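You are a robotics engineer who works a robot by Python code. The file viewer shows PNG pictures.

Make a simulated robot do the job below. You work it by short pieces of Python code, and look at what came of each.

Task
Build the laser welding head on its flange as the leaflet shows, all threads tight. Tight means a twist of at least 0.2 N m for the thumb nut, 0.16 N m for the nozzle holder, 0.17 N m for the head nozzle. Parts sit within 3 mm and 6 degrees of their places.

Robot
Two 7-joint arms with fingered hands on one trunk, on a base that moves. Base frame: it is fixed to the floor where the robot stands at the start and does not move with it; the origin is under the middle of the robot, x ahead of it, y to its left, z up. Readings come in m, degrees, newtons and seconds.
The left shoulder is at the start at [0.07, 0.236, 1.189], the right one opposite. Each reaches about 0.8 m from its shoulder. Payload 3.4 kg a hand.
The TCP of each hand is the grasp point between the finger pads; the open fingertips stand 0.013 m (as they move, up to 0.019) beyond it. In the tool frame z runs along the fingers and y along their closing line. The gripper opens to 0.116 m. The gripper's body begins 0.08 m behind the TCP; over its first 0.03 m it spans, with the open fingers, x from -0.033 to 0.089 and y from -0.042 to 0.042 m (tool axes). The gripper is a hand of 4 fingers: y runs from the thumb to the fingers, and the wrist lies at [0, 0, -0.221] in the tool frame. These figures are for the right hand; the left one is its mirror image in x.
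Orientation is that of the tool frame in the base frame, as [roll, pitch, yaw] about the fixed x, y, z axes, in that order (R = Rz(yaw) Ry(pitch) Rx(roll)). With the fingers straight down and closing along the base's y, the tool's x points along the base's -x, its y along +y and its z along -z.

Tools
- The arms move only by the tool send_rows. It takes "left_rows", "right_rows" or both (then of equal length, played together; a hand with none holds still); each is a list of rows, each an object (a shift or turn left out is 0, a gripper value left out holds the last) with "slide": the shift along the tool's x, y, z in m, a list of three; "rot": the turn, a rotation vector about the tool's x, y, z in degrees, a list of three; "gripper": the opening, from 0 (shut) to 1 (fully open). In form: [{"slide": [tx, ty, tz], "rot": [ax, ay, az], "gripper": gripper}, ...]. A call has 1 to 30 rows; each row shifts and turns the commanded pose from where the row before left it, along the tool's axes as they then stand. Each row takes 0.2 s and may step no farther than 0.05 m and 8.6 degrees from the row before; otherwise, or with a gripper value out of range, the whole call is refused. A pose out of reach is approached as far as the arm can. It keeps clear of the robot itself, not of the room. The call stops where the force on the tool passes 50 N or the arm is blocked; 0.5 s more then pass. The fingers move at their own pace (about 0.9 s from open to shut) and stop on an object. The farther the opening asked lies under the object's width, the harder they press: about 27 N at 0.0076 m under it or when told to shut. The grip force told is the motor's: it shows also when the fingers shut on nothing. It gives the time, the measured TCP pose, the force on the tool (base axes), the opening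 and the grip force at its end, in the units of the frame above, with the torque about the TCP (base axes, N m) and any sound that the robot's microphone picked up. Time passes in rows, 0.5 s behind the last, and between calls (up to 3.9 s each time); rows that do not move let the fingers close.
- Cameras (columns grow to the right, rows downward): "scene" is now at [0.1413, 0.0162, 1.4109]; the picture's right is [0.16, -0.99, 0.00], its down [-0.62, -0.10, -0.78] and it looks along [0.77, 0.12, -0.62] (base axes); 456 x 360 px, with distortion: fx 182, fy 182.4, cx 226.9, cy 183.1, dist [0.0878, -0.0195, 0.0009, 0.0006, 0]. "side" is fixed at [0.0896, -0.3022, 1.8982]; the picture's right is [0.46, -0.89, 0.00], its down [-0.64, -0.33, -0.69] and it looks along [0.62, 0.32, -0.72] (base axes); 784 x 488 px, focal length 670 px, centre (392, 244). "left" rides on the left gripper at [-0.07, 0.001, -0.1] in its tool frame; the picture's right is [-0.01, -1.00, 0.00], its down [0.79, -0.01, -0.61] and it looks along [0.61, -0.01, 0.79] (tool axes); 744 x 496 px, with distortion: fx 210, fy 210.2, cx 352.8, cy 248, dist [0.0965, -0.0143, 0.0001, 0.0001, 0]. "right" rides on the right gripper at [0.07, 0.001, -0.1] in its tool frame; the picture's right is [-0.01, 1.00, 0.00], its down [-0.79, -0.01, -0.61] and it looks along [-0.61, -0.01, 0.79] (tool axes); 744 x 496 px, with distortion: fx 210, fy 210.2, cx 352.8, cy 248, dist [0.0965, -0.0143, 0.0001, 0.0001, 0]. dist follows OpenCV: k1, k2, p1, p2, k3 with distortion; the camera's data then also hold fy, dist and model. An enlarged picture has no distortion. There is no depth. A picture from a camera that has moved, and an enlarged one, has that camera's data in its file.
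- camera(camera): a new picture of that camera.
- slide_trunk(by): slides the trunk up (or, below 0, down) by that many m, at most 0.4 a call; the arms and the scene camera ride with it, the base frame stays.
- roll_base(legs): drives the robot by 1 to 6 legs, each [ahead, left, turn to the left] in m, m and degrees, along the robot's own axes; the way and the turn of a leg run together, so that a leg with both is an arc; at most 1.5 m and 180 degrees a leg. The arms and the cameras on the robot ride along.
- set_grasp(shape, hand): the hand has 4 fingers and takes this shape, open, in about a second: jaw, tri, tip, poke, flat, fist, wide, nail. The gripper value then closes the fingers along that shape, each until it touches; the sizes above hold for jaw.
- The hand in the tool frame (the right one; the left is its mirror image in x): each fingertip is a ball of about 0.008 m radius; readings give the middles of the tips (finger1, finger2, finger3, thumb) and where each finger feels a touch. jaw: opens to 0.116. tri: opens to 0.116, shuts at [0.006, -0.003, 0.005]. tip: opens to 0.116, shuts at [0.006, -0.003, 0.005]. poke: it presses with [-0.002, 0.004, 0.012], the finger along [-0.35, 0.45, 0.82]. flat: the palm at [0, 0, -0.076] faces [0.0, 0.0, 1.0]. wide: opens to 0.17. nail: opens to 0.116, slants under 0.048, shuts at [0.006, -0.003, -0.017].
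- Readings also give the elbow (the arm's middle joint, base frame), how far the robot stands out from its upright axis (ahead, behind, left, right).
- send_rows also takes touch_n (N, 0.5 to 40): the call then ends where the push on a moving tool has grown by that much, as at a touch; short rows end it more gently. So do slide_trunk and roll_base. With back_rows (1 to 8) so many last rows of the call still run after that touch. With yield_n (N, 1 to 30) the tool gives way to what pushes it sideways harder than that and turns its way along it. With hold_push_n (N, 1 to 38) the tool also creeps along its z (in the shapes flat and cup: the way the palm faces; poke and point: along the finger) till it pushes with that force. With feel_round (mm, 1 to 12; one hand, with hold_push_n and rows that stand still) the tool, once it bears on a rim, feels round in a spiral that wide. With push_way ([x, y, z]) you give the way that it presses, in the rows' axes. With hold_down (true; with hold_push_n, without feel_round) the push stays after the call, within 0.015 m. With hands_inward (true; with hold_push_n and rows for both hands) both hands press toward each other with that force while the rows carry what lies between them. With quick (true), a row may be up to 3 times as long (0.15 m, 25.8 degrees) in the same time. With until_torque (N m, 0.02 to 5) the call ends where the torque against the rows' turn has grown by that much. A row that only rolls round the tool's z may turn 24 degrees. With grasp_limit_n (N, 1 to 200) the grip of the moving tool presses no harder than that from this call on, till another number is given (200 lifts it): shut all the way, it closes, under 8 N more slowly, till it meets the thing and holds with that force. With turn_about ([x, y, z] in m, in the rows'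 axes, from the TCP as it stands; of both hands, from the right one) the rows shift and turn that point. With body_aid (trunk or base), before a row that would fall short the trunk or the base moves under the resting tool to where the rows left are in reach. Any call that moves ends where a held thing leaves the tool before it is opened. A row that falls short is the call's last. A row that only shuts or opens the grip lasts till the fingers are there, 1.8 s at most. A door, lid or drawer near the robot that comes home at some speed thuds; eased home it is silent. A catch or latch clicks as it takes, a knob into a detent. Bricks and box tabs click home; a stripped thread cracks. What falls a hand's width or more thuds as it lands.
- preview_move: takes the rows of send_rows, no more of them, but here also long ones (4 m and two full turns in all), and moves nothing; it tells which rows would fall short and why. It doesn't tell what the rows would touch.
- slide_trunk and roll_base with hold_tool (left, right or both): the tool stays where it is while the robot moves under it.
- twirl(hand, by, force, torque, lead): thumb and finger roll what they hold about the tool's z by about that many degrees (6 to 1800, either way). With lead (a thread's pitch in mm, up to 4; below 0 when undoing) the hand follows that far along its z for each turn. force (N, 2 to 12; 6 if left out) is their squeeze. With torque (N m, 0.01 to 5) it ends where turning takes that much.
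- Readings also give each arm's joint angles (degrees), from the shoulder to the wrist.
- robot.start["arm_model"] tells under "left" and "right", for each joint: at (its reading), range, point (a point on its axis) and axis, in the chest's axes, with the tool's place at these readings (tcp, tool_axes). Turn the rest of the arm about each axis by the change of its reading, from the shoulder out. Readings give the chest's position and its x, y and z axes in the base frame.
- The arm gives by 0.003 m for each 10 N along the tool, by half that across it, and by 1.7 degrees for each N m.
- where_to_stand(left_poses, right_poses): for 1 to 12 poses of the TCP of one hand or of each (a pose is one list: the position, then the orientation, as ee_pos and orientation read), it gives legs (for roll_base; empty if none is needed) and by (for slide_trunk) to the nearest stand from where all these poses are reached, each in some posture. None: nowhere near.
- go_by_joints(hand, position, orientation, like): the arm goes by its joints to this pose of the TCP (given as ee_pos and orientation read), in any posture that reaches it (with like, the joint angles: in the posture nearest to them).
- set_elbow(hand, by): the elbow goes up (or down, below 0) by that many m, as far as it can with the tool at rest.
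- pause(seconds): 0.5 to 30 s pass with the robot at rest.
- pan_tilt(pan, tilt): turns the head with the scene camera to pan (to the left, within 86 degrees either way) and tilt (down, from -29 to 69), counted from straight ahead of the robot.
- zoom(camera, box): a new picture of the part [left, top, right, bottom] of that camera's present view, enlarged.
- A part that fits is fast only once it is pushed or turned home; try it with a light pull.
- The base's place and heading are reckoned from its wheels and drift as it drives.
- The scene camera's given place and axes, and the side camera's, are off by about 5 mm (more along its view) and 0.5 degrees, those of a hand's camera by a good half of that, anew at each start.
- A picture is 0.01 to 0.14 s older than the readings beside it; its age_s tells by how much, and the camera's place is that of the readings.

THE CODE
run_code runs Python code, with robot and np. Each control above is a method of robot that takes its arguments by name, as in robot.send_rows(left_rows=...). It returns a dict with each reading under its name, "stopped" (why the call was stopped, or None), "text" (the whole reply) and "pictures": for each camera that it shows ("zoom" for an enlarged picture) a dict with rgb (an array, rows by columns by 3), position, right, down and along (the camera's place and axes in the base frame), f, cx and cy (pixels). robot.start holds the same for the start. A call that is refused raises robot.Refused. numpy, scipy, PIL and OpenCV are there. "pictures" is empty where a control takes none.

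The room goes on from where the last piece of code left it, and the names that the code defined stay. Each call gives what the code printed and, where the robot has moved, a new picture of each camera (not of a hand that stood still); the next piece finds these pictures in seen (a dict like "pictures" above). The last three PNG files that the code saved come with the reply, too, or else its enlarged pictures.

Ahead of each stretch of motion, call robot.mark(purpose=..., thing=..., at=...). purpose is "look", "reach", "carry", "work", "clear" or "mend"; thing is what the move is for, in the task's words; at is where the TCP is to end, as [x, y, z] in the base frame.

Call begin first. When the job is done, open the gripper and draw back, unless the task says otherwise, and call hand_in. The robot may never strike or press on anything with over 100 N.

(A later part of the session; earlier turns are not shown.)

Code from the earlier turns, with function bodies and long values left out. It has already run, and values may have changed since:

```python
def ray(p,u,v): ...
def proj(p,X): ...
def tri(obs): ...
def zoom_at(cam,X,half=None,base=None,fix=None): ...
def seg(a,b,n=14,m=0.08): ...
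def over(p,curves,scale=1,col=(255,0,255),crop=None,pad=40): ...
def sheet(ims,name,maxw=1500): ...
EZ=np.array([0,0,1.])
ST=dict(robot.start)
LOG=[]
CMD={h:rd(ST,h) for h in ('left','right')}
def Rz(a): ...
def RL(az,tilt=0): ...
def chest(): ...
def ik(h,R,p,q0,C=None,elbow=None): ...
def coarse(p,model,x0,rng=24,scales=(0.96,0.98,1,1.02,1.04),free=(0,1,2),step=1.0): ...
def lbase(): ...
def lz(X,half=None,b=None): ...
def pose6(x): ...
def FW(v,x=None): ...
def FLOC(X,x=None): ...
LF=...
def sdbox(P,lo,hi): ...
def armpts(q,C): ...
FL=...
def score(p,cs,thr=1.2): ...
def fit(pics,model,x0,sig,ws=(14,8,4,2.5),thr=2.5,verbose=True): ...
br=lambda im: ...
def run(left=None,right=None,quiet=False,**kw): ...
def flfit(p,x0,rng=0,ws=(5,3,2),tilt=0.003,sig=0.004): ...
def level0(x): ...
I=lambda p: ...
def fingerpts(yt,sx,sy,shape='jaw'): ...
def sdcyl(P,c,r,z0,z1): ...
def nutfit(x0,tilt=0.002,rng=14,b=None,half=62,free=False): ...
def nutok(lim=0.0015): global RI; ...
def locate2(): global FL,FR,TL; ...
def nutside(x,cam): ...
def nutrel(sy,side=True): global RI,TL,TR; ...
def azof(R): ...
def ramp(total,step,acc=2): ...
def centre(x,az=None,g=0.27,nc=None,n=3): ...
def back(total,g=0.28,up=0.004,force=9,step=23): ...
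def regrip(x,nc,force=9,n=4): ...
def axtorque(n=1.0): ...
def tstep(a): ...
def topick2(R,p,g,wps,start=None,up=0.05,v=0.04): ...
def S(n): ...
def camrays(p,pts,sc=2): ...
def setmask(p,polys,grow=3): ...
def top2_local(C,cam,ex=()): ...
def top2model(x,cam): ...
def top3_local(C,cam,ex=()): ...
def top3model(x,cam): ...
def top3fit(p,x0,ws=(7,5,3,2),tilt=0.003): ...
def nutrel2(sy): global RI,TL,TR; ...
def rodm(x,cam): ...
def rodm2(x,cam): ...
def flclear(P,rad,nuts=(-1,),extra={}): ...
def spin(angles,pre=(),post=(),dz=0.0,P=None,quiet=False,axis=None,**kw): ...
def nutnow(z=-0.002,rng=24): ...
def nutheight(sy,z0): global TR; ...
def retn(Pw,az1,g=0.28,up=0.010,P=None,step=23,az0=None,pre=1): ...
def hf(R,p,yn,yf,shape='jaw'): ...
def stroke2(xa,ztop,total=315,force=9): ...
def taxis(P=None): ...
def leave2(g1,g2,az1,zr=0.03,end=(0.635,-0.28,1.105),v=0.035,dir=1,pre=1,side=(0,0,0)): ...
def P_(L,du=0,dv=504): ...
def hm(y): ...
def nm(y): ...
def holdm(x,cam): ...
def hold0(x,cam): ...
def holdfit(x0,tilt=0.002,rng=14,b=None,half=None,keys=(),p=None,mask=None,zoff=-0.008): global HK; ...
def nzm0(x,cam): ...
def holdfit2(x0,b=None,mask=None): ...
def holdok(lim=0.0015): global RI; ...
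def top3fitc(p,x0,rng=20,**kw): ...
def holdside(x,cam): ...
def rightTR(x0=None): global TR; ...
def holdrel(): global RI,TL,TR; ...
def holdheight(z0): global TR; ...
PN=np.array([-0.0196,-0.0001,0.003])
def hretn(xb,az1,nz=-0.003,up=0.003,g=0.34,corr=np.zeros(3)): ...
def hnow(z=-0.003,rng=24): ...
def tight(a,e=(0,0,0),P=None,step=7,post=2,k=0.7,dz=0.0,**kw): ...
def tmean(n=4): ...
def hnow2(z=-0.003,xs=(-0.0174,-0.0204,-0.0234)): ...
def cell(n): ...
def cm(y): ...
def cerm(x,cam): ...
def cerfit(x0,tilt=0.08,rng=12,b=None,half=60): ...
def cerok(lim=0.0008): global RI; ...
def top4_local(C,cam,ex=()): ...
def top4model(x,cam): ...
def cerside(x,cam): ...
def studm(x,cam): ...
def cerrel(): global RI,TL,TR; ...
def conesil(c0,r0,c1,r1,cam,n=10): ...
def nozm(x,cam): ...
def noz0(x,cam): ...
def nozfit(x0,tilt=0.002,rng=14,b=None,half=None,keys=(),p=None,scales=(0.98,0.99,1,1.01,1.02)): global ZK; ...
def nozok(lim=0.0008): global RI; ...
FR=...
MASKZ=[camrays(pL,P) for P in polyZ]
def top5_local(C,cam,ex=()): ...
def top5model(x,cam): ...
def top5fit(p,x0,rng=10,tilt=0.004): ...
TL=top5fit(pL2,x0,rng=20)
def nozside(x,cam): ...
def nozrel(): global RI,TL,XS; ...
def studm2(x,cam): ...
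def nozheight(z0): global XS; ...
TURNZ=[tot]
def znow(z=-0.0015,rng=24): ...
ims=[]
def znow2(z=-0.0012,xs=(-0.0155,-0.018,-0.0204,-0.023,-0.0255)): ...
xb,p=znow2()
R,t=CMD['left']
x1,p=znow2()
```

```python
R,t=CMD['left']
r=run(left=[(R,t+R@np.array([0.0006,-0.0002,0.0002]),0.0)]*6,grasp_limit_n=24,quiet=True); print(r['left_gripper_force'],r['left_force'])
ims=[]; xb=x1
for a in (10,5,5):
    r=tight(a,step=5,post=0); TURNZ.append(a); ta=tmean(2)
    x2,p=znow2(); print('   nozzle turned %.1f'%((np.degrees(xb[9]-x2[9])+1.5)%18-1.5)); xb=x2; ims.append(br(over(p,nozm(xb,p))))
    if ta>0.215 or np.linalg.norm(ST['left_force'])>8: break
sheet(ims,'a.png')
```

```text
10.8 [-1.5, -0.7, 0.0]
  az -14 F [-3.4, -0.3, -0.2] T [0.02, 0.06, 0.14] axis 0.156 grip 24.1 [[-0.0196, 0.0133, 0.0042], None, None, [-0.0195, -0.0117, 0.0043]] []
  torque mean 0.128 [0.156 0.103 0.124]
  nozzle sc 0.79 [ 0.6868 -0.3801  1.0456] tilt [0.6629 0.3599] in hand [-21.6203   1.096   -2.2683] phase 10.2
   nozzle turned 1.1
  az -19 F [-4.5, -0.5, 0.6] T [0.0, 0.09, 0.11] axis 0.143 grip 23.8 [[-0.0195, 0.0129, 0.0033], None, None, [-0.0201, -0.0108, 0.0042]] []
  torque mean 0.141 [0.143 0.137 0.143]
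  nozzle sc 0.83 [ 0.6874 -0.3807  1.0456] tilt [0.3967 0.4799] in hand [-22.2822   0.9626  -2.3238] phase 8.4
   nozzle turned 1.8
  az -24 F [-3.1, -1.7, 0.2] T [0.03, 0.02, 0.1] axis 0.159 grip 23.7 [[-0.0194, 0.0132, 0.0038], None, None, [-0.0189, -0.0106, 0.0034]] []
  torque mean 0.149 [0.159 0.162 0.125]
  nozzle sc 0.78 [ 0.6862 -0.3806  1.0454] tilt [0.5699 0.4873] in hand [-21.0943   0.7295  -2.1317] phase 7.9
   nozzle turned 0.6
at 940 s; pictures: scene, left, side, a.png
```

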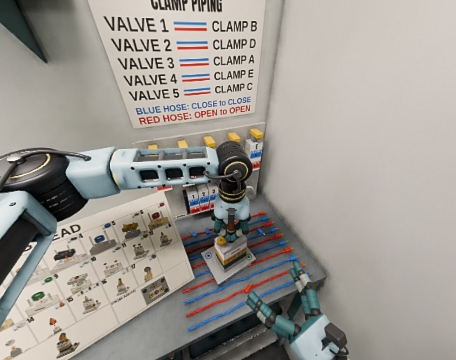

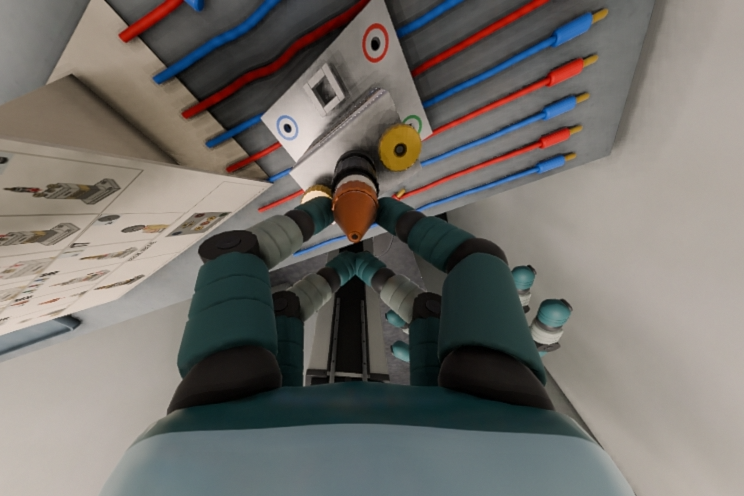

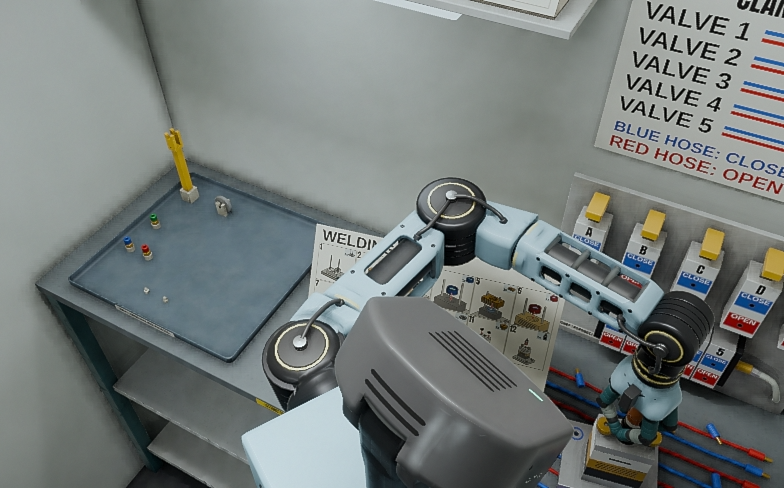

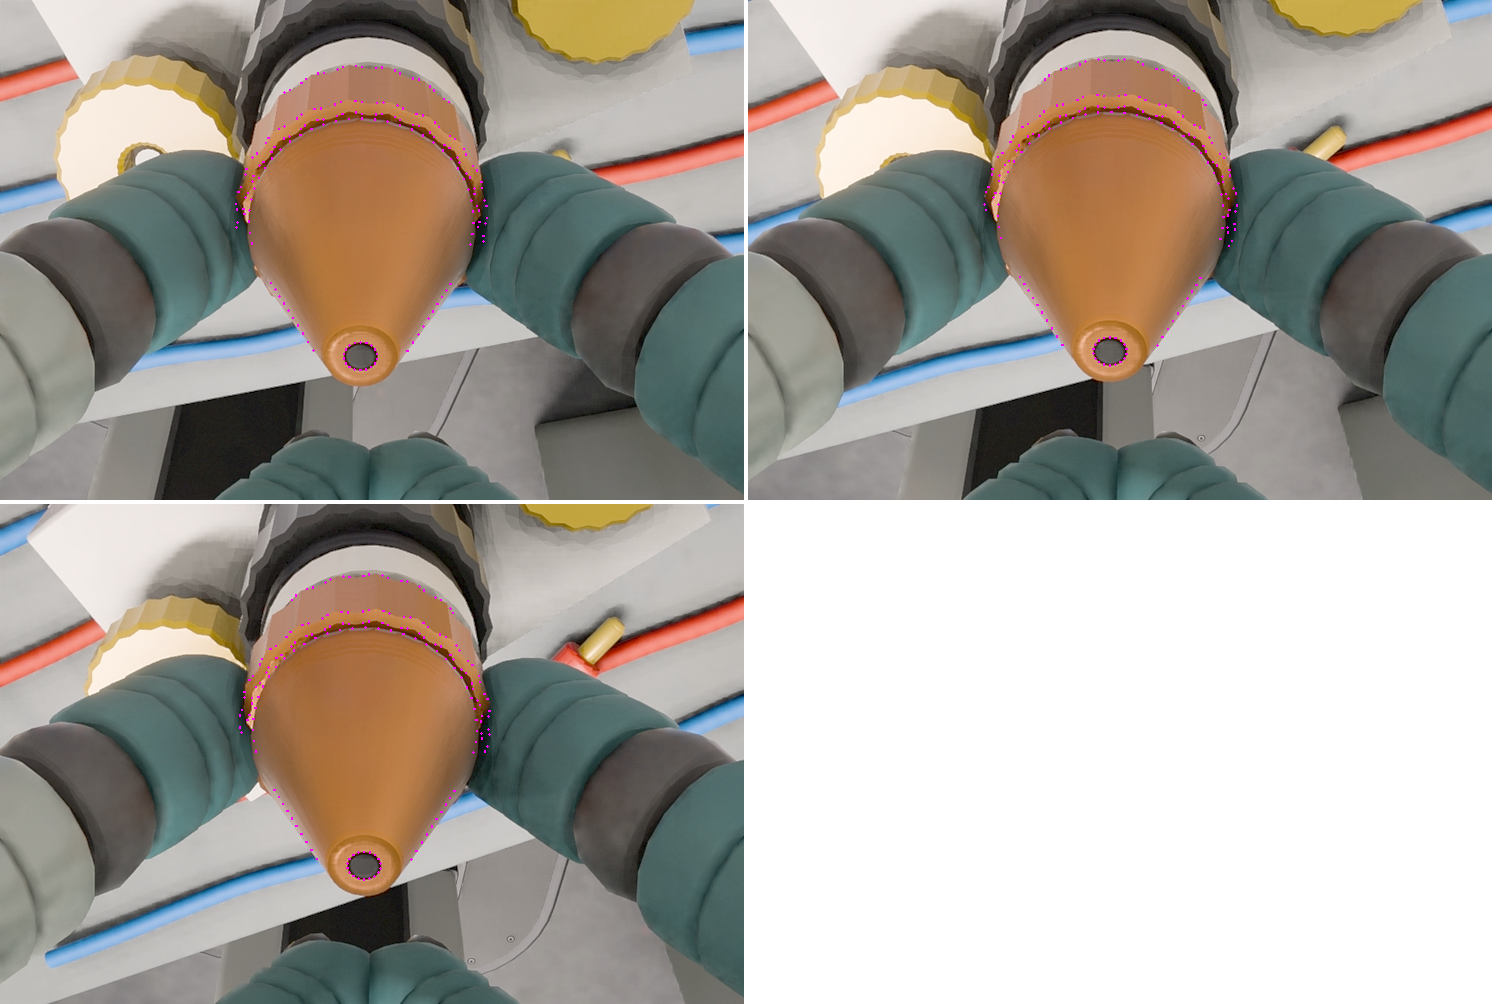

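```python
r,tot=spin([3]*12,until_torque=0.08,grasp_limit_n=27); TURNZ.append(tot); ta=tmean(3)
x2,p=znow2(); print('   nozzle turned %.1f'%((np.degrees(xb[9]-x2[9])+1.5)%18-1.5)); xb=x2
br(over(p,nozm(xb,p))).save('a.png')
```

```text
t 941.8 stopped stopped in row 7 (left hand): the torque grew by the amount asked; the commanded pose is now the measured one
  left [ 0.67   -0.3681  1.0463] err [0.4 0.  3. ] [ 0.52 -0.31 -0.  ] F [-0.4, -1.4, 1.7] T [0.02, 0.05, 0.23] gap 0.0137 26.6 
   q [96.5, 26.7, -93.4, 97.3, -84.6, 89.3, -28.9] elb [0.6972, -0.0649, 1.2723] chest z 1.2474
  > left joints allow a turn about the tool's z of: [140.0, -200.0]
  > stopped in row 7 (left hand): the torque grew by the amount asked; the commanded pose is now the measured one
  turned 16.0 az -40.0 axis torque 0.256 [[-0.0191, 0.013, 0.0033], None, None, [-0.0196, -0.0112, 0.0041]]
  torque mean 0.227 [0.282 0.226 0.204 0.197]
  nozzle sc 0.74 [ 0.6856 -0.3803  1.0454] tilt [0.5182 0.5631] in hand [-20.1246   0.9713  -2.1141] phase 0.2
   nozzle turned 7.6
at 943 s; pictures: scene, left, side, a.png
```

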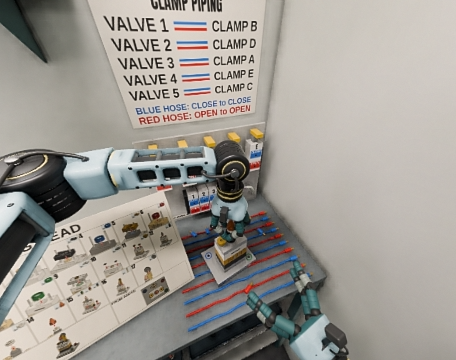

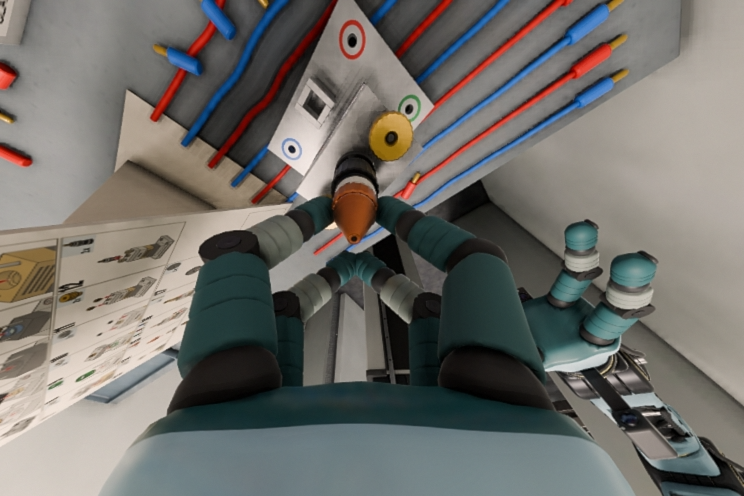

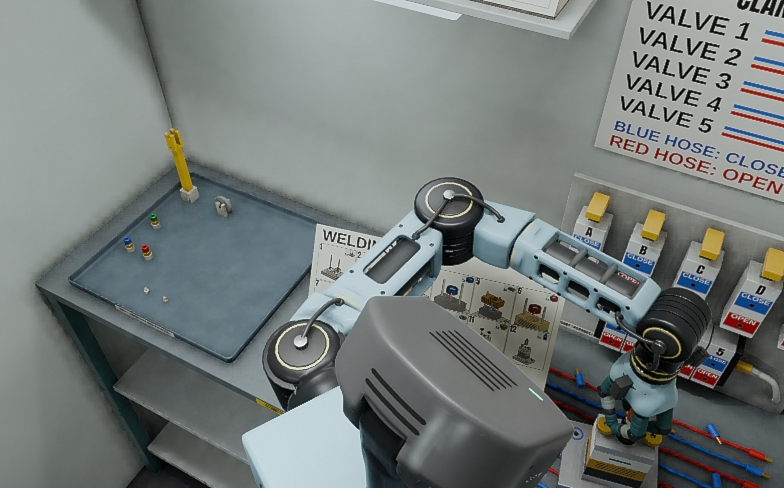

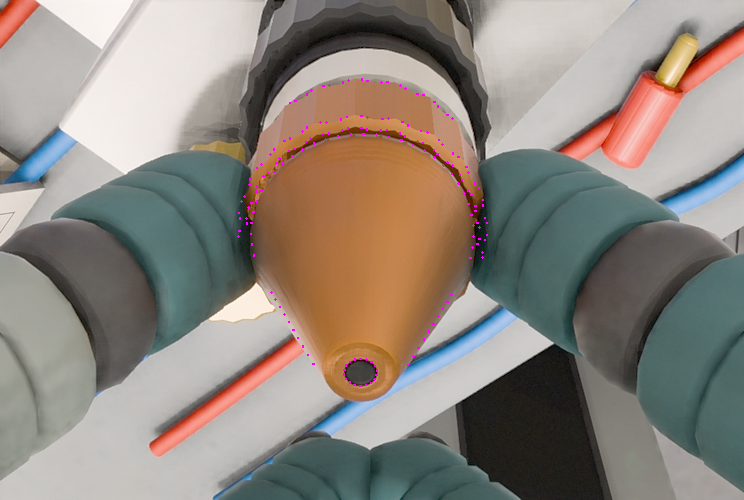

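```python
R,t=CMD['left']
pa_=zoom_at('right',t+R@np.array([0,0,-0.09]),half=210); pb_=zoom_at('scene',t+R@np.array([0,0,-0.09]),half=62); pc_=zoom_at('side',t+R@np.array([0,0,-0.09]),half=110)
def boxw(lo,hi,R,t):
    lo=np.array(lo);hi=np.array(hi); o=[]
    for i in range(3):
        j,k=[a for a in range(3) if a!=i]
        for a in (lo[j],hi[j]):
            for b_ in (lo[k],hi[k]):
                p0=np.zeros(3);p1=np.zeros(3);p0[i]=lo[i];p1[i]=hi[i];p0[j]=p1[j]=a;p0[k]=p1[k]=b_; o.append(seg(t+R@p0,t+R@p1,n=25,m=0))
    return o
tm=np.array(ST['left_ee_pos'])
cs=boxw([-0.033,-0.042,-0.11],[0.033,0.042,-0.08],R,tm)+boxw([-0.089,-0.015,-0.115],[-0.033,0.015,-0.088],R,tm)
sheet([br(over(p,cs)) for p in (pa_,pb_,pc_)]+[I(seen['left'])],'a.png'); print(LF)
```

```text
{'TL': array([0.746, 0.185, 1.114]), 'BL': array([0.601, 0.16 , 0.853]), 'BR': array([ 0.672, -0.259,  0.853]), 'TR': array([ 0.818, -0.232,  1.114])}
at 943 s; pictures: a.png
```

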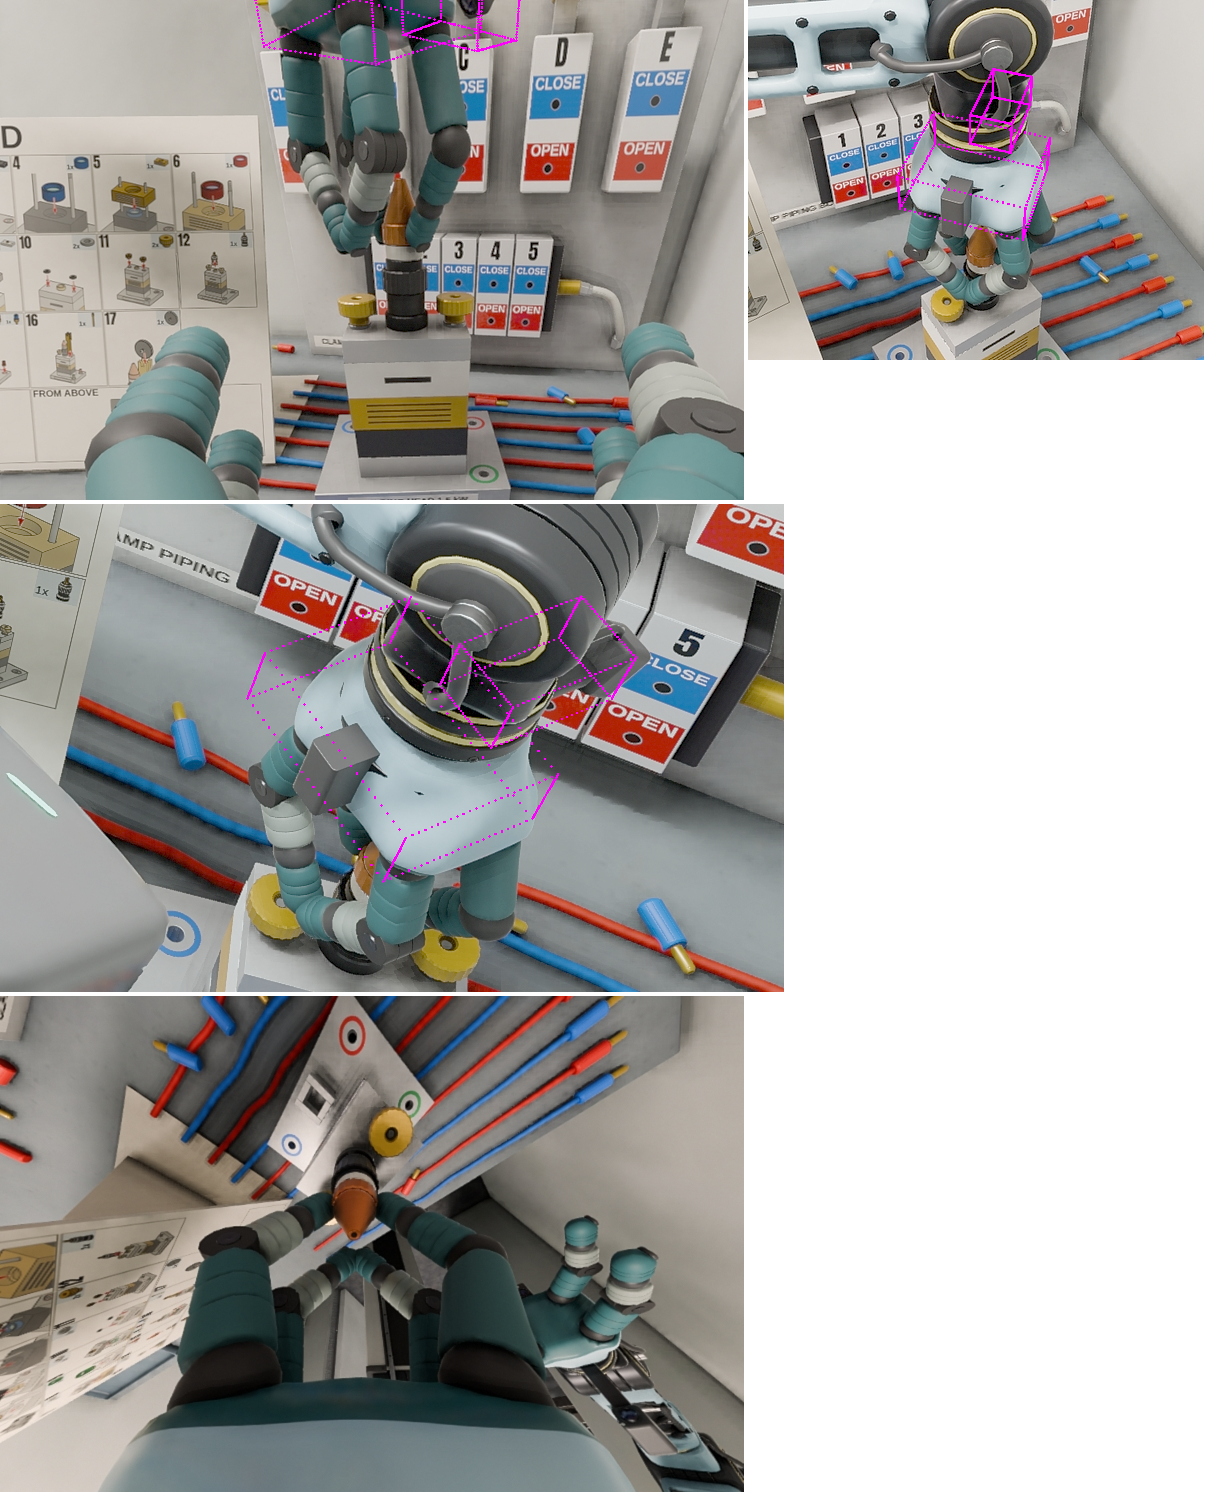

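```python
S('tri')
pairs=[((948,177),(349,722)),((971,180),(381,747)),((944,201),(307,747)),((968,204),(338,772)),((944,231),(297,784)),((966,235),(326,812))]
def tri2(L):
    A=np.zeros((3,3));b=np.zeros(3)
    for p,u,v in L:
        o,d=ray(p,u,v); d=d/np.linalg.norm(d); M=np.eye(3)-np.outer(d,d); A+=M; b+=M@o
    X=np.linalg.solve(A,b); return X,max(np.linalg.norm(np.cross(X-ray(p,u,v)[0],ray(p,u,v)[1]/np.linalg.norm(ray(p,u,v)[1]))) for p,u,v in L)
for a,b_ in pairs:
    X,e=tri2([(pb_,a[0]-748,a[1]),(pc_,b_[0],b_[1]-504)]); print(np.round(R.T@(X-tm)*1000),round(e*1000,1))
pl1=lz(FW([0.05,0.13,-0.02],TL),half=150); pr1=zoom_at('right',FW([0.05,0.13,0.09],FR),half=200)
sheet([I(pl1),I(pr1)],'a.png')
```

```text
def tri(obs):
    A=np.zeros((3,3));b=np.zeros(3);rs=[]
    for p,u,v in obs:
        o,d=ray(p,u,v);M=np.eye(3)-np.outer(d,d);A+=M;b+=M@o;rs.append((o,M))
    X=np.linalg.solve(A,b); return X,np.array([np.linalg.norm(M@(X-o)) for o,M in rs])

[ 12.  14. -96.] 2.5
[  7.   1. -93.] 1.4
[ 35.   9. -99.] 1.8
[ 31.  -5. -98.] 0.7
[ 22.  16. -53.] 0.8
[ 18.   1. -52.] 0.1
at 943 s; pictures: a.png
```

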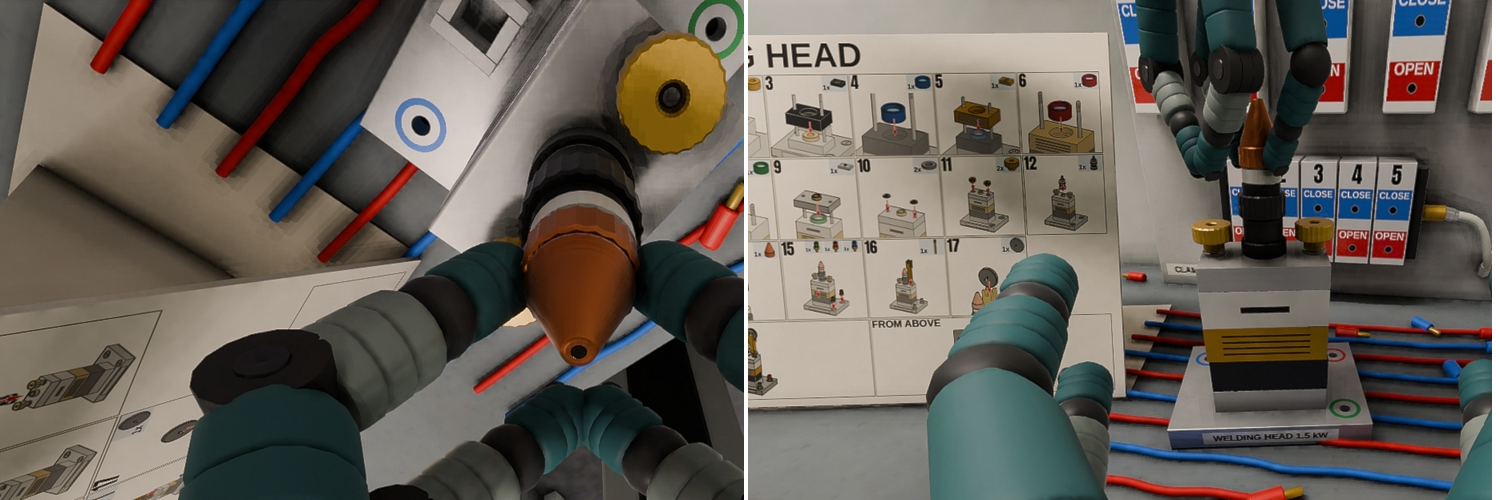

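```python
def onplane(p,u,v,P0,n):
    o,d=ray(p,u,v); return o+d*((P0-o)@n)/(d@n)
for nm,uv in (('top back',(365,734.5)),('top front',(322.5,759.5)),('bottom front',(311.5,798))):
    print(nm,np.round(R.T@(onplane(pc_,uv[0],uv[1]-504,tm,R[:,1])-tm)*1000))
# calibrate with the knuckle / nozzle
print(proj(pc_,xb[:3]+EZ*0.0),proj(pc_,FW([0,0.033,0.1135],TL)),proj(pc_,FW([0,-0.033,0.1135],TL)))
print([ (l['time'],k) for l in LOG[-3:] for k in l.get('pictures',{})]); print(robot.start['text'][:1500])
```

```text
top back [  18.   -0. -107.]
top front [  35.   -0. -100.]
bottom front [ 32.   0. -72.]
[[374.2043 345.2808]] [[266.1289 382.3978]] [[430.2211 422.3402]]
[]
time: 0.0
left_ee_pos: [0.373, 0.3983, 1.0976]
left_orientation: [-180.0, 0.0, 180.0]
left_force: [-0.6, 0.2, 0.7]
left_wrist_torque: [0.02, 0.02, -0.01]
left_finger_gap: 0.1157
left_gripper_force: 0.0
left_shape: jaw
left_fingertips: [[-0.0182, 0.066, 0.0048], [0.0178, 0.0666, 0.0045], [0.0193, -0.0657, 0.0047], [-0.0195, -0.0667, 0.0054]]
left_joint angles: [59.4, 84.3, -33.3, 113.6, -81.8, 115.0, -60.3]
left_elbow: [0.1208, 0.5087, 1.1871]
right_ee_pos: [0.4795, -0.0042, 1.1026]
right_orientation: [-180.0, -0.2, 179.9]
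right_force: [-0.2, -0.5, 0.1]
right_wrist_torque: [0.03, 0.05, -0.03]
right_finger_gap: 0.116
right_gripper_force: 0.0
right_shape: jaw
right_fingertips: [[0.0188, 0.0655, 0.0053], [-0.0189, 0.0663, 0.0047], [-0.0185, -0.0661, 0.0059], [0.0193, -0.0656, 0.0051]]
right_joint angles: [96.9, 11.0, -74.3, 77.2, -87.1, 108.0, 157.6]
right_elbow: [0.3402, -0.2611, 1.2313]
trunk travel left (down, up): [-0.696, 0.244]
robot x, y, heading: [-0.0018, -0.0026, -0.2]
stands out: [0.526, 0.263, 0.573, 0.329]
chest position: [0.0027, 0.0007, 1.1898]
chest axes: [[1.0, 0.0, -0.0026], [0.0, 1.0, -0.0015], [0.0026, 0.0015, 1.0]]
head pan, tilt: [9.1, 38.4]
at 943 s; pictures: none, as the robot has not moved
```

```python
for nm,uv in (('top back',(365,734.5)),('top front',(322.5,759.5)),('bottom front',(311.5,798))):
    print(nm,np.round(R.T@(onplane(pc_,uv[0]-14,uv[1]-504-22,tm,R[:,1])-tm)*1000))
for nm,uv in (('cam top far',(635,645)),('cam',(650,655))):
    print(nm,np.round(R.T@(onplane(pc_,uv[0]-14,uv[1]-504-22,tm,R[:,1])-tm)*1000))
# right hand (mirror image) as seen from the left camera, scene and side
Rr,tr=CMD['right']; tr=np.array(ST['right_ee_pos'])
pq=lz(tr+Rr@np.array([0,0,-0.1]),half=140); ps_=zoom_at('scene',tr+Rr@np.array([0,0,-0.09]),half=75)
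cs=boxw([-0.033,-0.042,-0.11],[0.033,0.042,-0.08],Rr,tr)+boxw([0.055,-0.015,-0.115],[0.089,0.015,-0.088],Rr,tr)
sheet([br(over(pq,cs)),br(over(ps_,cs))],'a.png')
```

```text
top back [  31.   -0. -128.]
top front [  47.   -0. -122.]
bottom front [ 44.  -0. -95.]
cam top far [ -95.   -0. -114.]
cam [-108.   -0. -101.]
at 943 s; pictures: a.png
```

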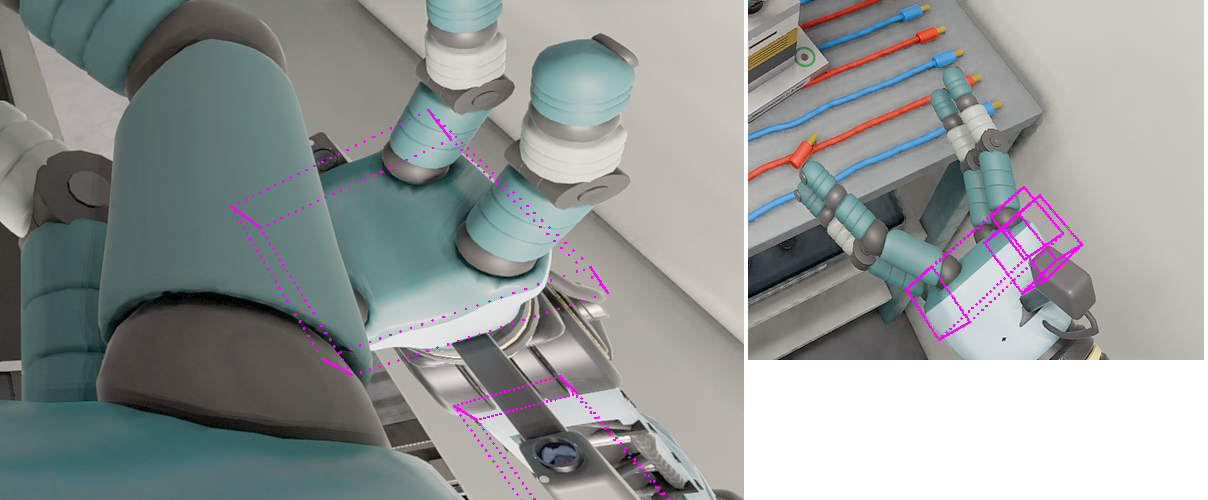

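```python
def rayF(p,u,v,xf):
    o,d=ray(p,u,v); Rf,tf=pose6(xf); return Rf.T@(o-tf),Rf.T@d
b=lbase(); pL=lz(FW([0,0,0.06],TL),half=170,b=b); setmask(pL,MASKZ); FLSEL=[0,1,2,3,4,5,6,7]; TLn=top5fit(pL,level0(TL),rng=14)
pR=zoom_at('right',FW([0,0,0.047],FR),half=90); FR=flfit(pR,FR,rng=20)
o1,a=rayF(pl1,418,262,TLn); _,b_=rayF(pl1,0,315,TLn); n1=np.cross(a,b_)
o2,c=rayF(pr1,1126-748,400,FR); _,d=rayF(pr1,1106-748,33,FR); n2=np.cross(c,d)
BR=o1+a*((o2-o1)@n2)/(a@n2); TRc=o2+d*((o1-o2)@n1)/(d@n1); print(BR*1000,TRc*1000,FLOC(LF['BR'],np.array([0.685,-0.385,0.891,0.19,0,0]))*1000,FLOC(LF['TR'],np.array([0.685,-0.385,0.891,0.19,0,0]))*1000)
for uv in ((38,3),(408,247)):
    o,dd=rayF(pl1,*uv,TLn); print((o+dd*(-0.036-o[2])/dd[2])*1000)
over(pL,top5model(TLn,pL),scale=1.5).save('a.png')
```

```text
fit: inl 263/450 med 0.31 px
  top5 [ 683.7584 -382.1527  887.1621] [11.0851 -0.4689  0.6195]
  flange [ 687.9774 -376.4093  889.9477] [11.4979 -0.0093 -0.1782] top [0.2401 0.0775] sc 0.73
[ 17.7438 124.9285 -28.9995] [168.9035 126.5992 225.0161] [ 11.0302 126.1877 -38.    ] [159.502  125.1284 223.    ]
[210.6767 126.5884 -36.    ]
[ 26.4208 124.4173 -36.    ]
at 943 s; pictures: a.png
```

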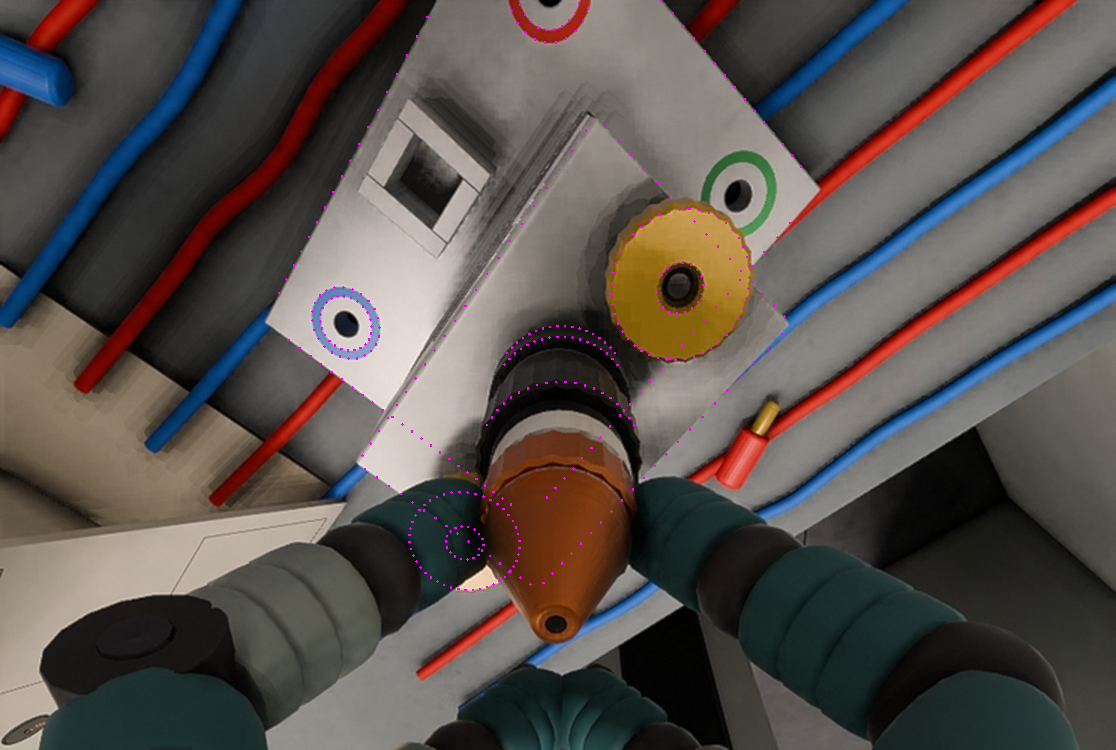

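```python
def boxpts(lo,hi,n=(4,4,3)):
    g=np.stack(np.meshgrid(*[np.linspace(a,b_,k) for a,b_,k in zip(lo,hi,n)],indexing='ij'),-1).reshape(-1,3); return g
BODY=np.vstack([boxpts([-0.031,-0.041,-0.11],[0.031,0.041,-0.078],(6,8,3)),boxpts([-0.089,-0.013,-0.12],[-0.055,0.013,-0.087],(4,3,3)),boxpts([-0.055,-0.006,-0.122],[-0.03,0.006,-0.10],(3,2,2)),boxpts([0.03,-0.009,-0.127],[0.049,0.009,-0.094],(3,3,3))])
def handall(ynear,yfar):
    P=[];rad=[]
    for sx,ys in ((-1,ynear),(1,yfar)):
        for yt in ys:
            for sy in (1,-1):
                a,b_=fingerpts(yt,sx,sy); P+=a[:-1]; rad+=b_[:-1]
                for dx in (-0.004,0.004): P.append((sx*0.019+dx,sy*(yt+0.002),0.0118)); rad.append(0.002)
    P+=list(BODY); rad+=[0.002]*len(BODY)
    for z,r_ in ((-0.13,0.036),(-0.16,0.04),(-0.221,0.056)): P.append((0,0,z)); rad.append(r_)
    return np.array(P),np.array(rad)
PORT={'blue':np.array([0.052,0.057]),'red':np.array([0.052,-0.057]),'green':np.array([-0.026,-0.057])}
PLACED=[]; ARMIN=[False]
_u=np.array([0.150,0,0.260]); _u/=np.linalg.norm(_u); _nl=np.array([_u[2],0,-_u[0]])
def fdist(Q,skip=()):
    d={'stack':sdbox(Q,[-.0275,-.0425,-0.02],[.0275,.0425,0.094]),'nuts':np.minimum(sdcyl(Q,(0,0.033),0.013,0.097,0.1135),sdcyl(Q,(0,-0.033),0.013,0.097,0.1135)),
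       'nozzle':np.minimum(np.minimum(sdcyl(Q,(0,0),0.015,0.094,0.133),sdcyl(Q,(0,0),0.0127,0.13,0.162)),np.minimum(sdcyl(Q,(0,0),0.009,0.16,0.172),sdcyl(Q,(0,0),0.006,0.17,0.182))),
       'socket':sdbox(Q,[0.038,-0.014,-0.02],[0.066,0.014,0.006]),'plate':sdbox(Q,[-0.045,-0.075,-0.036],[0.075,0.075,-0.02]),'hoses':Q[:,2]+0.029,'valves':0.165-Q[:,0]}
    W=Q-np.array([0.015,0,-0.036]); d['leaflet']=sdbox(np.c_[W@_nl,W[:,1],W@_u],[-0.004,0.124,0],[0.006,0.56,0.302])
    for c in PLACED: d[c]=sdcyl(Q,PORT[c],0.008,-0.02,0.002)
    if ARMIN[0]: d['arm']=np.minimum(sdbox(Q,[0.044,-0.008,0],[0.060,0.008,0.13]),sdbox(Q,[0.036,-0.012,0.12],[0.068,0.012,0.172]))
    return {k:v for k,v in d.items() if k not in skip}
def fclear(R,t,H,skip=()):
    Q=H[0]@R.T+t; return {k:float((v-H[1]).min()) for k,v in fdist(Q,skip).items()}
res={}
for c in PORT:
    out=[]
    for sx in (-1,1):
        H=handall(*([[0.013,0.020],[0.006,0.020]] if sx<0 else [[0.006,0.020],[0.013,0.020]]))
        for tl in (-25,-20,-15,-10,0,10,15,20,25):
            if tl*sx<0 and abs(tl)>0: pass
            for az in range(-180,180,5):
                R=RL(az,tl); P0=np.array([sx*0.019,0,0.0045]); m=9;wk=None
                for dz in (0,0.02,0.045):
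                    d=fclear(R,np.r_[PORT[c],-0.0035+dz]-R@P0,H); d['plate']+=0.004; d['hoses']+=0.004; k=min(d,key=d.get)
                    if d[k]<m: m=d[k];wk=k
                out.append((round(m*1000,1),'near' if sx<0 else 'far',az,tl,wk))
    res[c]=out; out.sort(reverse=True); print(c,[o for o in out if o[3]==0][:6],'\n   ',out[:14])
```

```text
blue [(3.4, 'near', 170, 0, 'stack'), (3.1, 'near', -95, 0, 'stack'), (3.1, 'far', 85, 0, 'stack'), (3.0, 'far', 0, 0, 'valves'), (2.4, 'far', -10, 0, 'valves'), (2.3, 'far', -5, 0, 'valves')] 
    [(3.4, 'near', 170, 0, 'stack'), (3.1, 'near', -95, 0, 'stack'), (3.1, 'far', 85, 0, 'stack'), (3.0, 'far', 0, 0, 'valves'), (2.4, 'far', -10, 0, 'valves'), (2.3, 'far', -5, 0, 'valves'), (1.6, 'near', 160, 10, 'stack'), (1.1, 'near', 165, 10, 'valves'), (1.1, 'far', 5, 0, 'stack'), (0.6, 'near', 175, 0, 'nuts'), (0.4, 'near', -100, 10, 'leaflet'), (0.3, 'near', -90, 0, 'nuts'), (0.3, 'far', 90, 0, 'nuts'), (0.0, 'near', 170, 10, 'valves')]
red [(6.1, 'far', -75, 0, 'stack'), (5.7, 'far', -80, 0, 'stack'), (3.9, 'far', -70, 0, 'stack'), (3.4, 'near', -170, 0, 'stack'), (3.1, 'near', 95, 0, 'stack'), (3.1, 'far', -85, 0, 'stack')] 
    [(10.6, 'far', -70, -10, 'plate'), (10.6, 'far', -75, -10, 'plate'), (10.5, 'far', -65, -10, 'plate'), (10.1, 'far', -80, -10, 'stack'), (9.6, 'far', -70, -15, 'hoses'), (9.6, 'far', -75, -15, 'hoses'), (9.6, 'far', -80, -15, 'hoses'), (8.8, 'far', -60, -10, 'plate'), (8.7, 'far', -65, -15, 'plate'), (8.4, 'far', -45, -10, 'plate'), (8.4, 'far', -85, -10, 'stack'), (8.4, 'far', -85, -15, 'stack'), (8.1, 'near', 95, 15, 'stack'), (7.5, 'far', -55, -10, 'plate')]
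green [(-1.0, 'far', -95, 0, 'stack'), (-2.4, 'far', -100, 0, 'nuts'), (-2.6, 'far', -90, 0, 'nuts'), (-4.0, 'far', -105, 0, 'nuts'), (-4.0, 'far', -110, 0, 'nuts'), (-4.0, 'far', -115, 0, 'nuts')] 
    [(8.2, 'far', -100, -15, 'stack'), (7.2, 'far', -105, -15, 'stack'), (7.1, 'far', -95, -15, 'stack'), (6.3, 'far', -95, -20, 'hoses'), (6.3, 'far', -100, -20, 'hoses'), (6.3, 'far', -105, -20, 'hoses'), (6.2, 'far', -110, -15, 'stack'), (6.2, 'far', -110, -20, 'stack'), (6.0, 'far', -90, -15, 'stack'), (6.0, 'far', -90, -20, 'stack'), (5.2, 'far', -115, -15, 'stack'), (5.2, 'far', -115, -20, 'stack'), (4.3, 'far', -85, -15, 'stack'), (4.3, 'far', -85, -20, 'stack')]
at 943 s; pictures: none, as the robot has not moved
```

```python
pv1=robot.zoom(camera='right',box=[230,10,530,210])['pictures']['zoom']; pv2=robot.zoom(camera='scene',box=[135,115,285,233])['pictures']['zoom']
sheet([I(pv1),I(pv2).resize((912,720))],'a.png',maxw=1700)
```

```text
at 943 s; pictures: a.png
```

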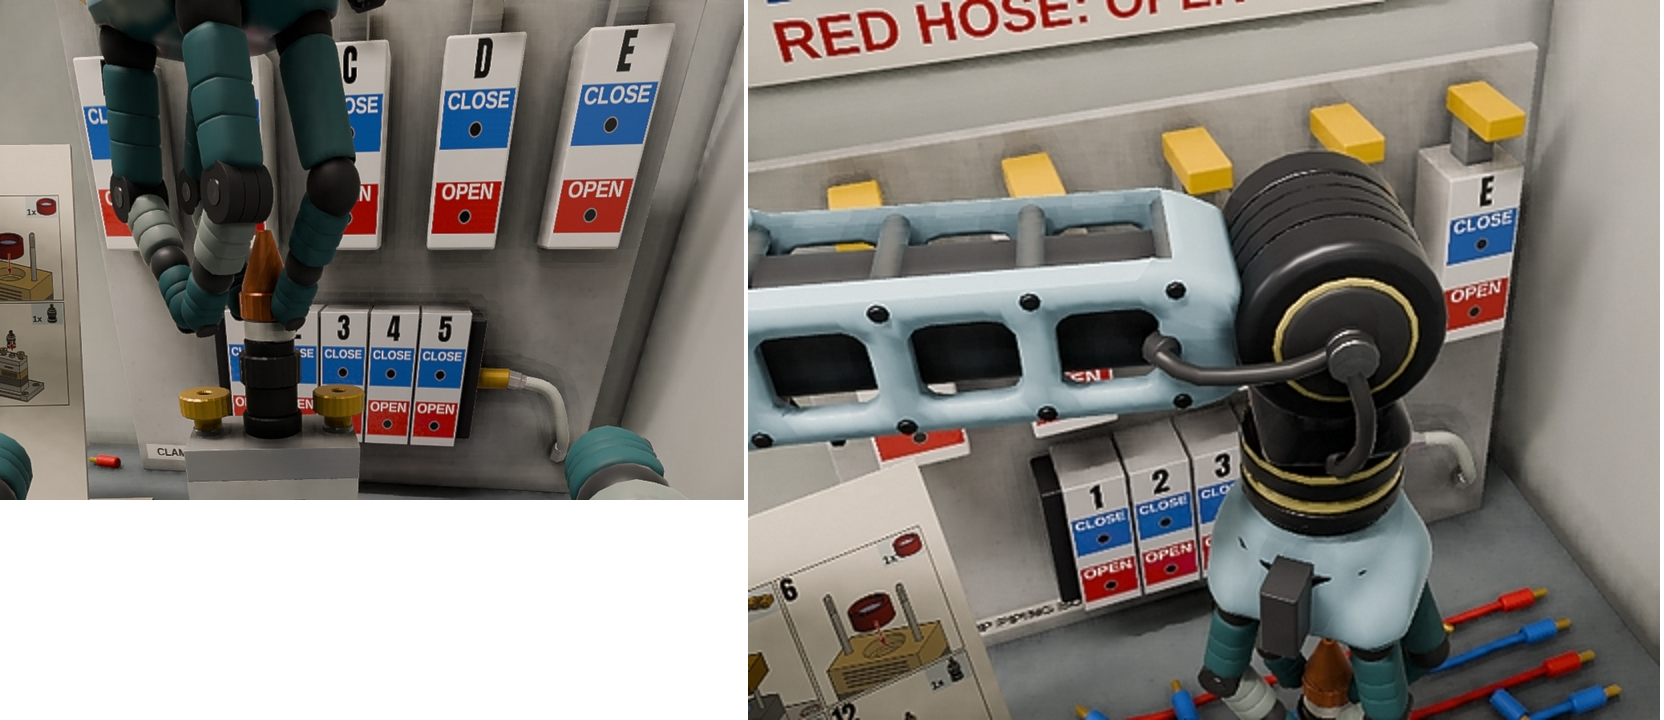

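```python
for nm,a,b_ in (('E close',(610,124),(1481,243)),('E open',(590,214),(1474,311)),('3 close',(342,372),(1226,506)),('hose end',(556,450),(1467,479))):
    X,e=tri([(pv1,*a),(pv2,(b_[0]-748)/2,b_[1]/2)]); print(nm,X,e*1000,FLOC(X,level0(FR[:6]))*1000)
S('ik'); S('armpts'); S('chest')
```

```text
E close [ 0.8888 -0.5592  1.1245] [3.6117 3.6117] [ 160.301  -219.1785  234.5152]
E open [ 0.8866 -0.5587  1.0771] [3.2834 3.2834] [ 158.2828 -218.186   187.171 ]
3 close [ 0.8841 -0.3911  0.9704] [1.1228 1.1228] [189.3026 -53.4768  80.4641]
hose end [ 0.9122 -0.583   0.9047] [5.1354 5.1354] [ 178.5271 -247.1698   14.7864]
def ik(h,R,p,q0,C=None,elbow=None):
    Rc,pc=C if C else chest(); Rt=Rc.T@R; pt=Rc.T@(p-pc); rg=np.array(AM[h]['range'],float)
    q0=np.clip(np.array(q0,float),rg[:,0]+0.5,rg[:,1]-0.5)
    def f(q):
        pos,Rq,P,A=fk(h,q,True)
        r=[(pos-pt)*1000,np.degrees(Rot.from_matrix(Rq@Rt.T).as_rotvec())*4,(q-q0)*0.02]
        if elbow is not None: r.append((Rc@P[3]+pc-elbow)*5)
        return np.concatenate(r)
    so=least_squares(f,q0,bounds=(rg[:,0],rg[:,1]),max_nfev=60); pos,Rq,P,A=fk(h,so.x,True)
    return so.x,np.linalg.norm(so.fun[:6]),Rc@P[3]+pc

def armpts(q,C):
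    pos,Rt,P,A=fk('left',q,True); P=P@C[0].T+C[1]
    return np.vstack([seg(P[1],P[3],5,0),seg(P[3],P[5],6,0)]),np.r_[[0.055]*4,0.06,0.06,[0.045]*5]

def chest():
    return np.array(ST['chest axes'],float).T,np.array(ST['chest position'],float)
at 943 s; pictures: none, as the robot has not moved
```

```python
_fd=fdist
def fdist(Q,skip=()):
    d=_fd(Q,()); d['valves']=0.19-(Q[:,0]*0.98-Q[:,1]*0.196); d['wallR']=(Q[:,0]*0.196+Q[:,1]*0.98)+0.28
    return {k:v for k,v in d.items() if k not in skip}
FL[:4]=TLn[:4]; FL[2]=0.889; FL[4:]=0; yawF=np.degrees(FL[3])
def portpose(c,sx,az,tl,dz=0.0):
    R=RL(az,tl); return R,np.r_[PORT[c],-0.0035+dz]-R@np.array([sx*0.019,0,0.0045])
def toW(R,t): return Rz(yawF)@R,FW(t)
def armclear(Rw,tw,q0,C=None):
    C=C or chest(); q,e,el=ik('left',Rw,tw,q0,C); P,rad=armpts(q,C); Q=(P-FL[:3])@Rz(yawF)
    return q,e,{k:round(float((v-rad).min())*1000) for k,v in fdist(Q).items() if (v-rad).min()<0.04}
out=[]
for sx in (-1,1):
    H=handall(*([[0.013,0.0185],[0.006,0.0185]] if sx<0 else [[0.006,0.0185],[0.013,0.0185]]))
    for tl in (-15,-10,-5,0,5,10,15):
        for az in range(-180,180,3):
            m=9
            for dz in (0,0.02,0.045):
                d=fclear(*portpose('blue',sx,az,tl,dz),H); d['plate']+=0.004; d['hoses']+=0.004; k=min(d,key=d.get)
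                if d[k]<m: m=d[k];wk=k
            out.append((round(m*1000,1),sx,az,tl,wk))
out.sort(reverse=True); print(out[:30])
q0=np.array(ST['left_joint angles'],float)
for c,sx,az,tl in (('blue',1,-6,-10),('blue',1,0,-5),('blue',1,81,0),('blue',-1,168,5),('blue',-1,-96,0),('red',1,-75,-15),('green',1,-100,-15)):
    Rw,tw=toW(*portpose(c,sx,az,tl)); qq=q0.copy(); qq[6]=az+20; print(c,sx,az,tl,*[np.round(a) if not isinstance(a,dict) else a for a in armclear(Rw,tw,qq)])
```

```text
[(7.1, 1, -9, -5, 'leaflet'), (7.1, 1, -9, -10, 'socket'), (7.1, 1, -12, -10, 'socket'), (7.0, 1, -6, -10, 'leaflet'), (6.6, 1, -3, -15, 'leaflet'), (6.6, 1, -6, -5, 'leaflet'), (6.6, 1, -6, -15, 'socket'), (6.4, 1, -3, -10, 'leaflet'), (6.4, 1, -9, -15, 'plate'), (6.3, 1, -6, 0, 'leaflet'), (6.3, -1, -93, 5, 'stack'), (6.1, 1, -15, -10, 'stack'), (6.0, 1, 0, -10, 'leaflet'), (6.0, 1, 0, -15, 'leaflet'), (5.9, 1, -3, -5, 'stack'), (5.5, 1, 3, -15, 'leaflet'), (5.4, -1, 165, 10, 'stack'), (5.3, 1, 3, -10, 'leaflet'), (5.3, 1, -12, -5, 'stack'), (5.3, -1, 168, 5, 'stack'), (5.2, 1, -3, 0, 'stack'), (5.1, 1, 90, -5, 'nuts'), (5.1, 1, 0, -5, 'stack'), (5.1, 1, -12, -15, 'plate'), (5.1, -1, 168, 15, 'plate'), (5.1, -1, -90, 5, 'nuts'), (4.4, -1, 168, 10, 'stack'), (4.2, 1, -9, 0, 'stack'), (4.1, 1, 6, -15, 'leaflet'), (4.1, 1, 3, -5, 'leaflet')]
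blue 1 -6 -10 [ 79.  33. -99.  79. -86.  75.  -9.] 0.0 {'leaflet': 11}
blue 1 0 -5 [  80.   34. -101.   85.  -91.   72.    2.] 0.0 {'leaflet': 25}
blue 1 81 0 [  82.   38. -104.   96.  -98.   72.   93.] 0.0 {}
blue -1 168 5 [  80.   33. -101.   83.  -91.   74.  170.] 0.0 {'leaflet': 27}
blue -1 -96 0 [  82.   38. -104.   96.  -98.   72.  -84.] 0.0 {}
red 1 -75 -15 [ 76. -16. -97.  11. -91.  87. -95.] 25.0 {'nozzle': 20}
green 1 -100 -15 [  75.  -21. -103.   21.  -91.   89. -104.] 0.0 {'nozzle': 37}
at 943 s; pictures: none, as the robot has not moved
```

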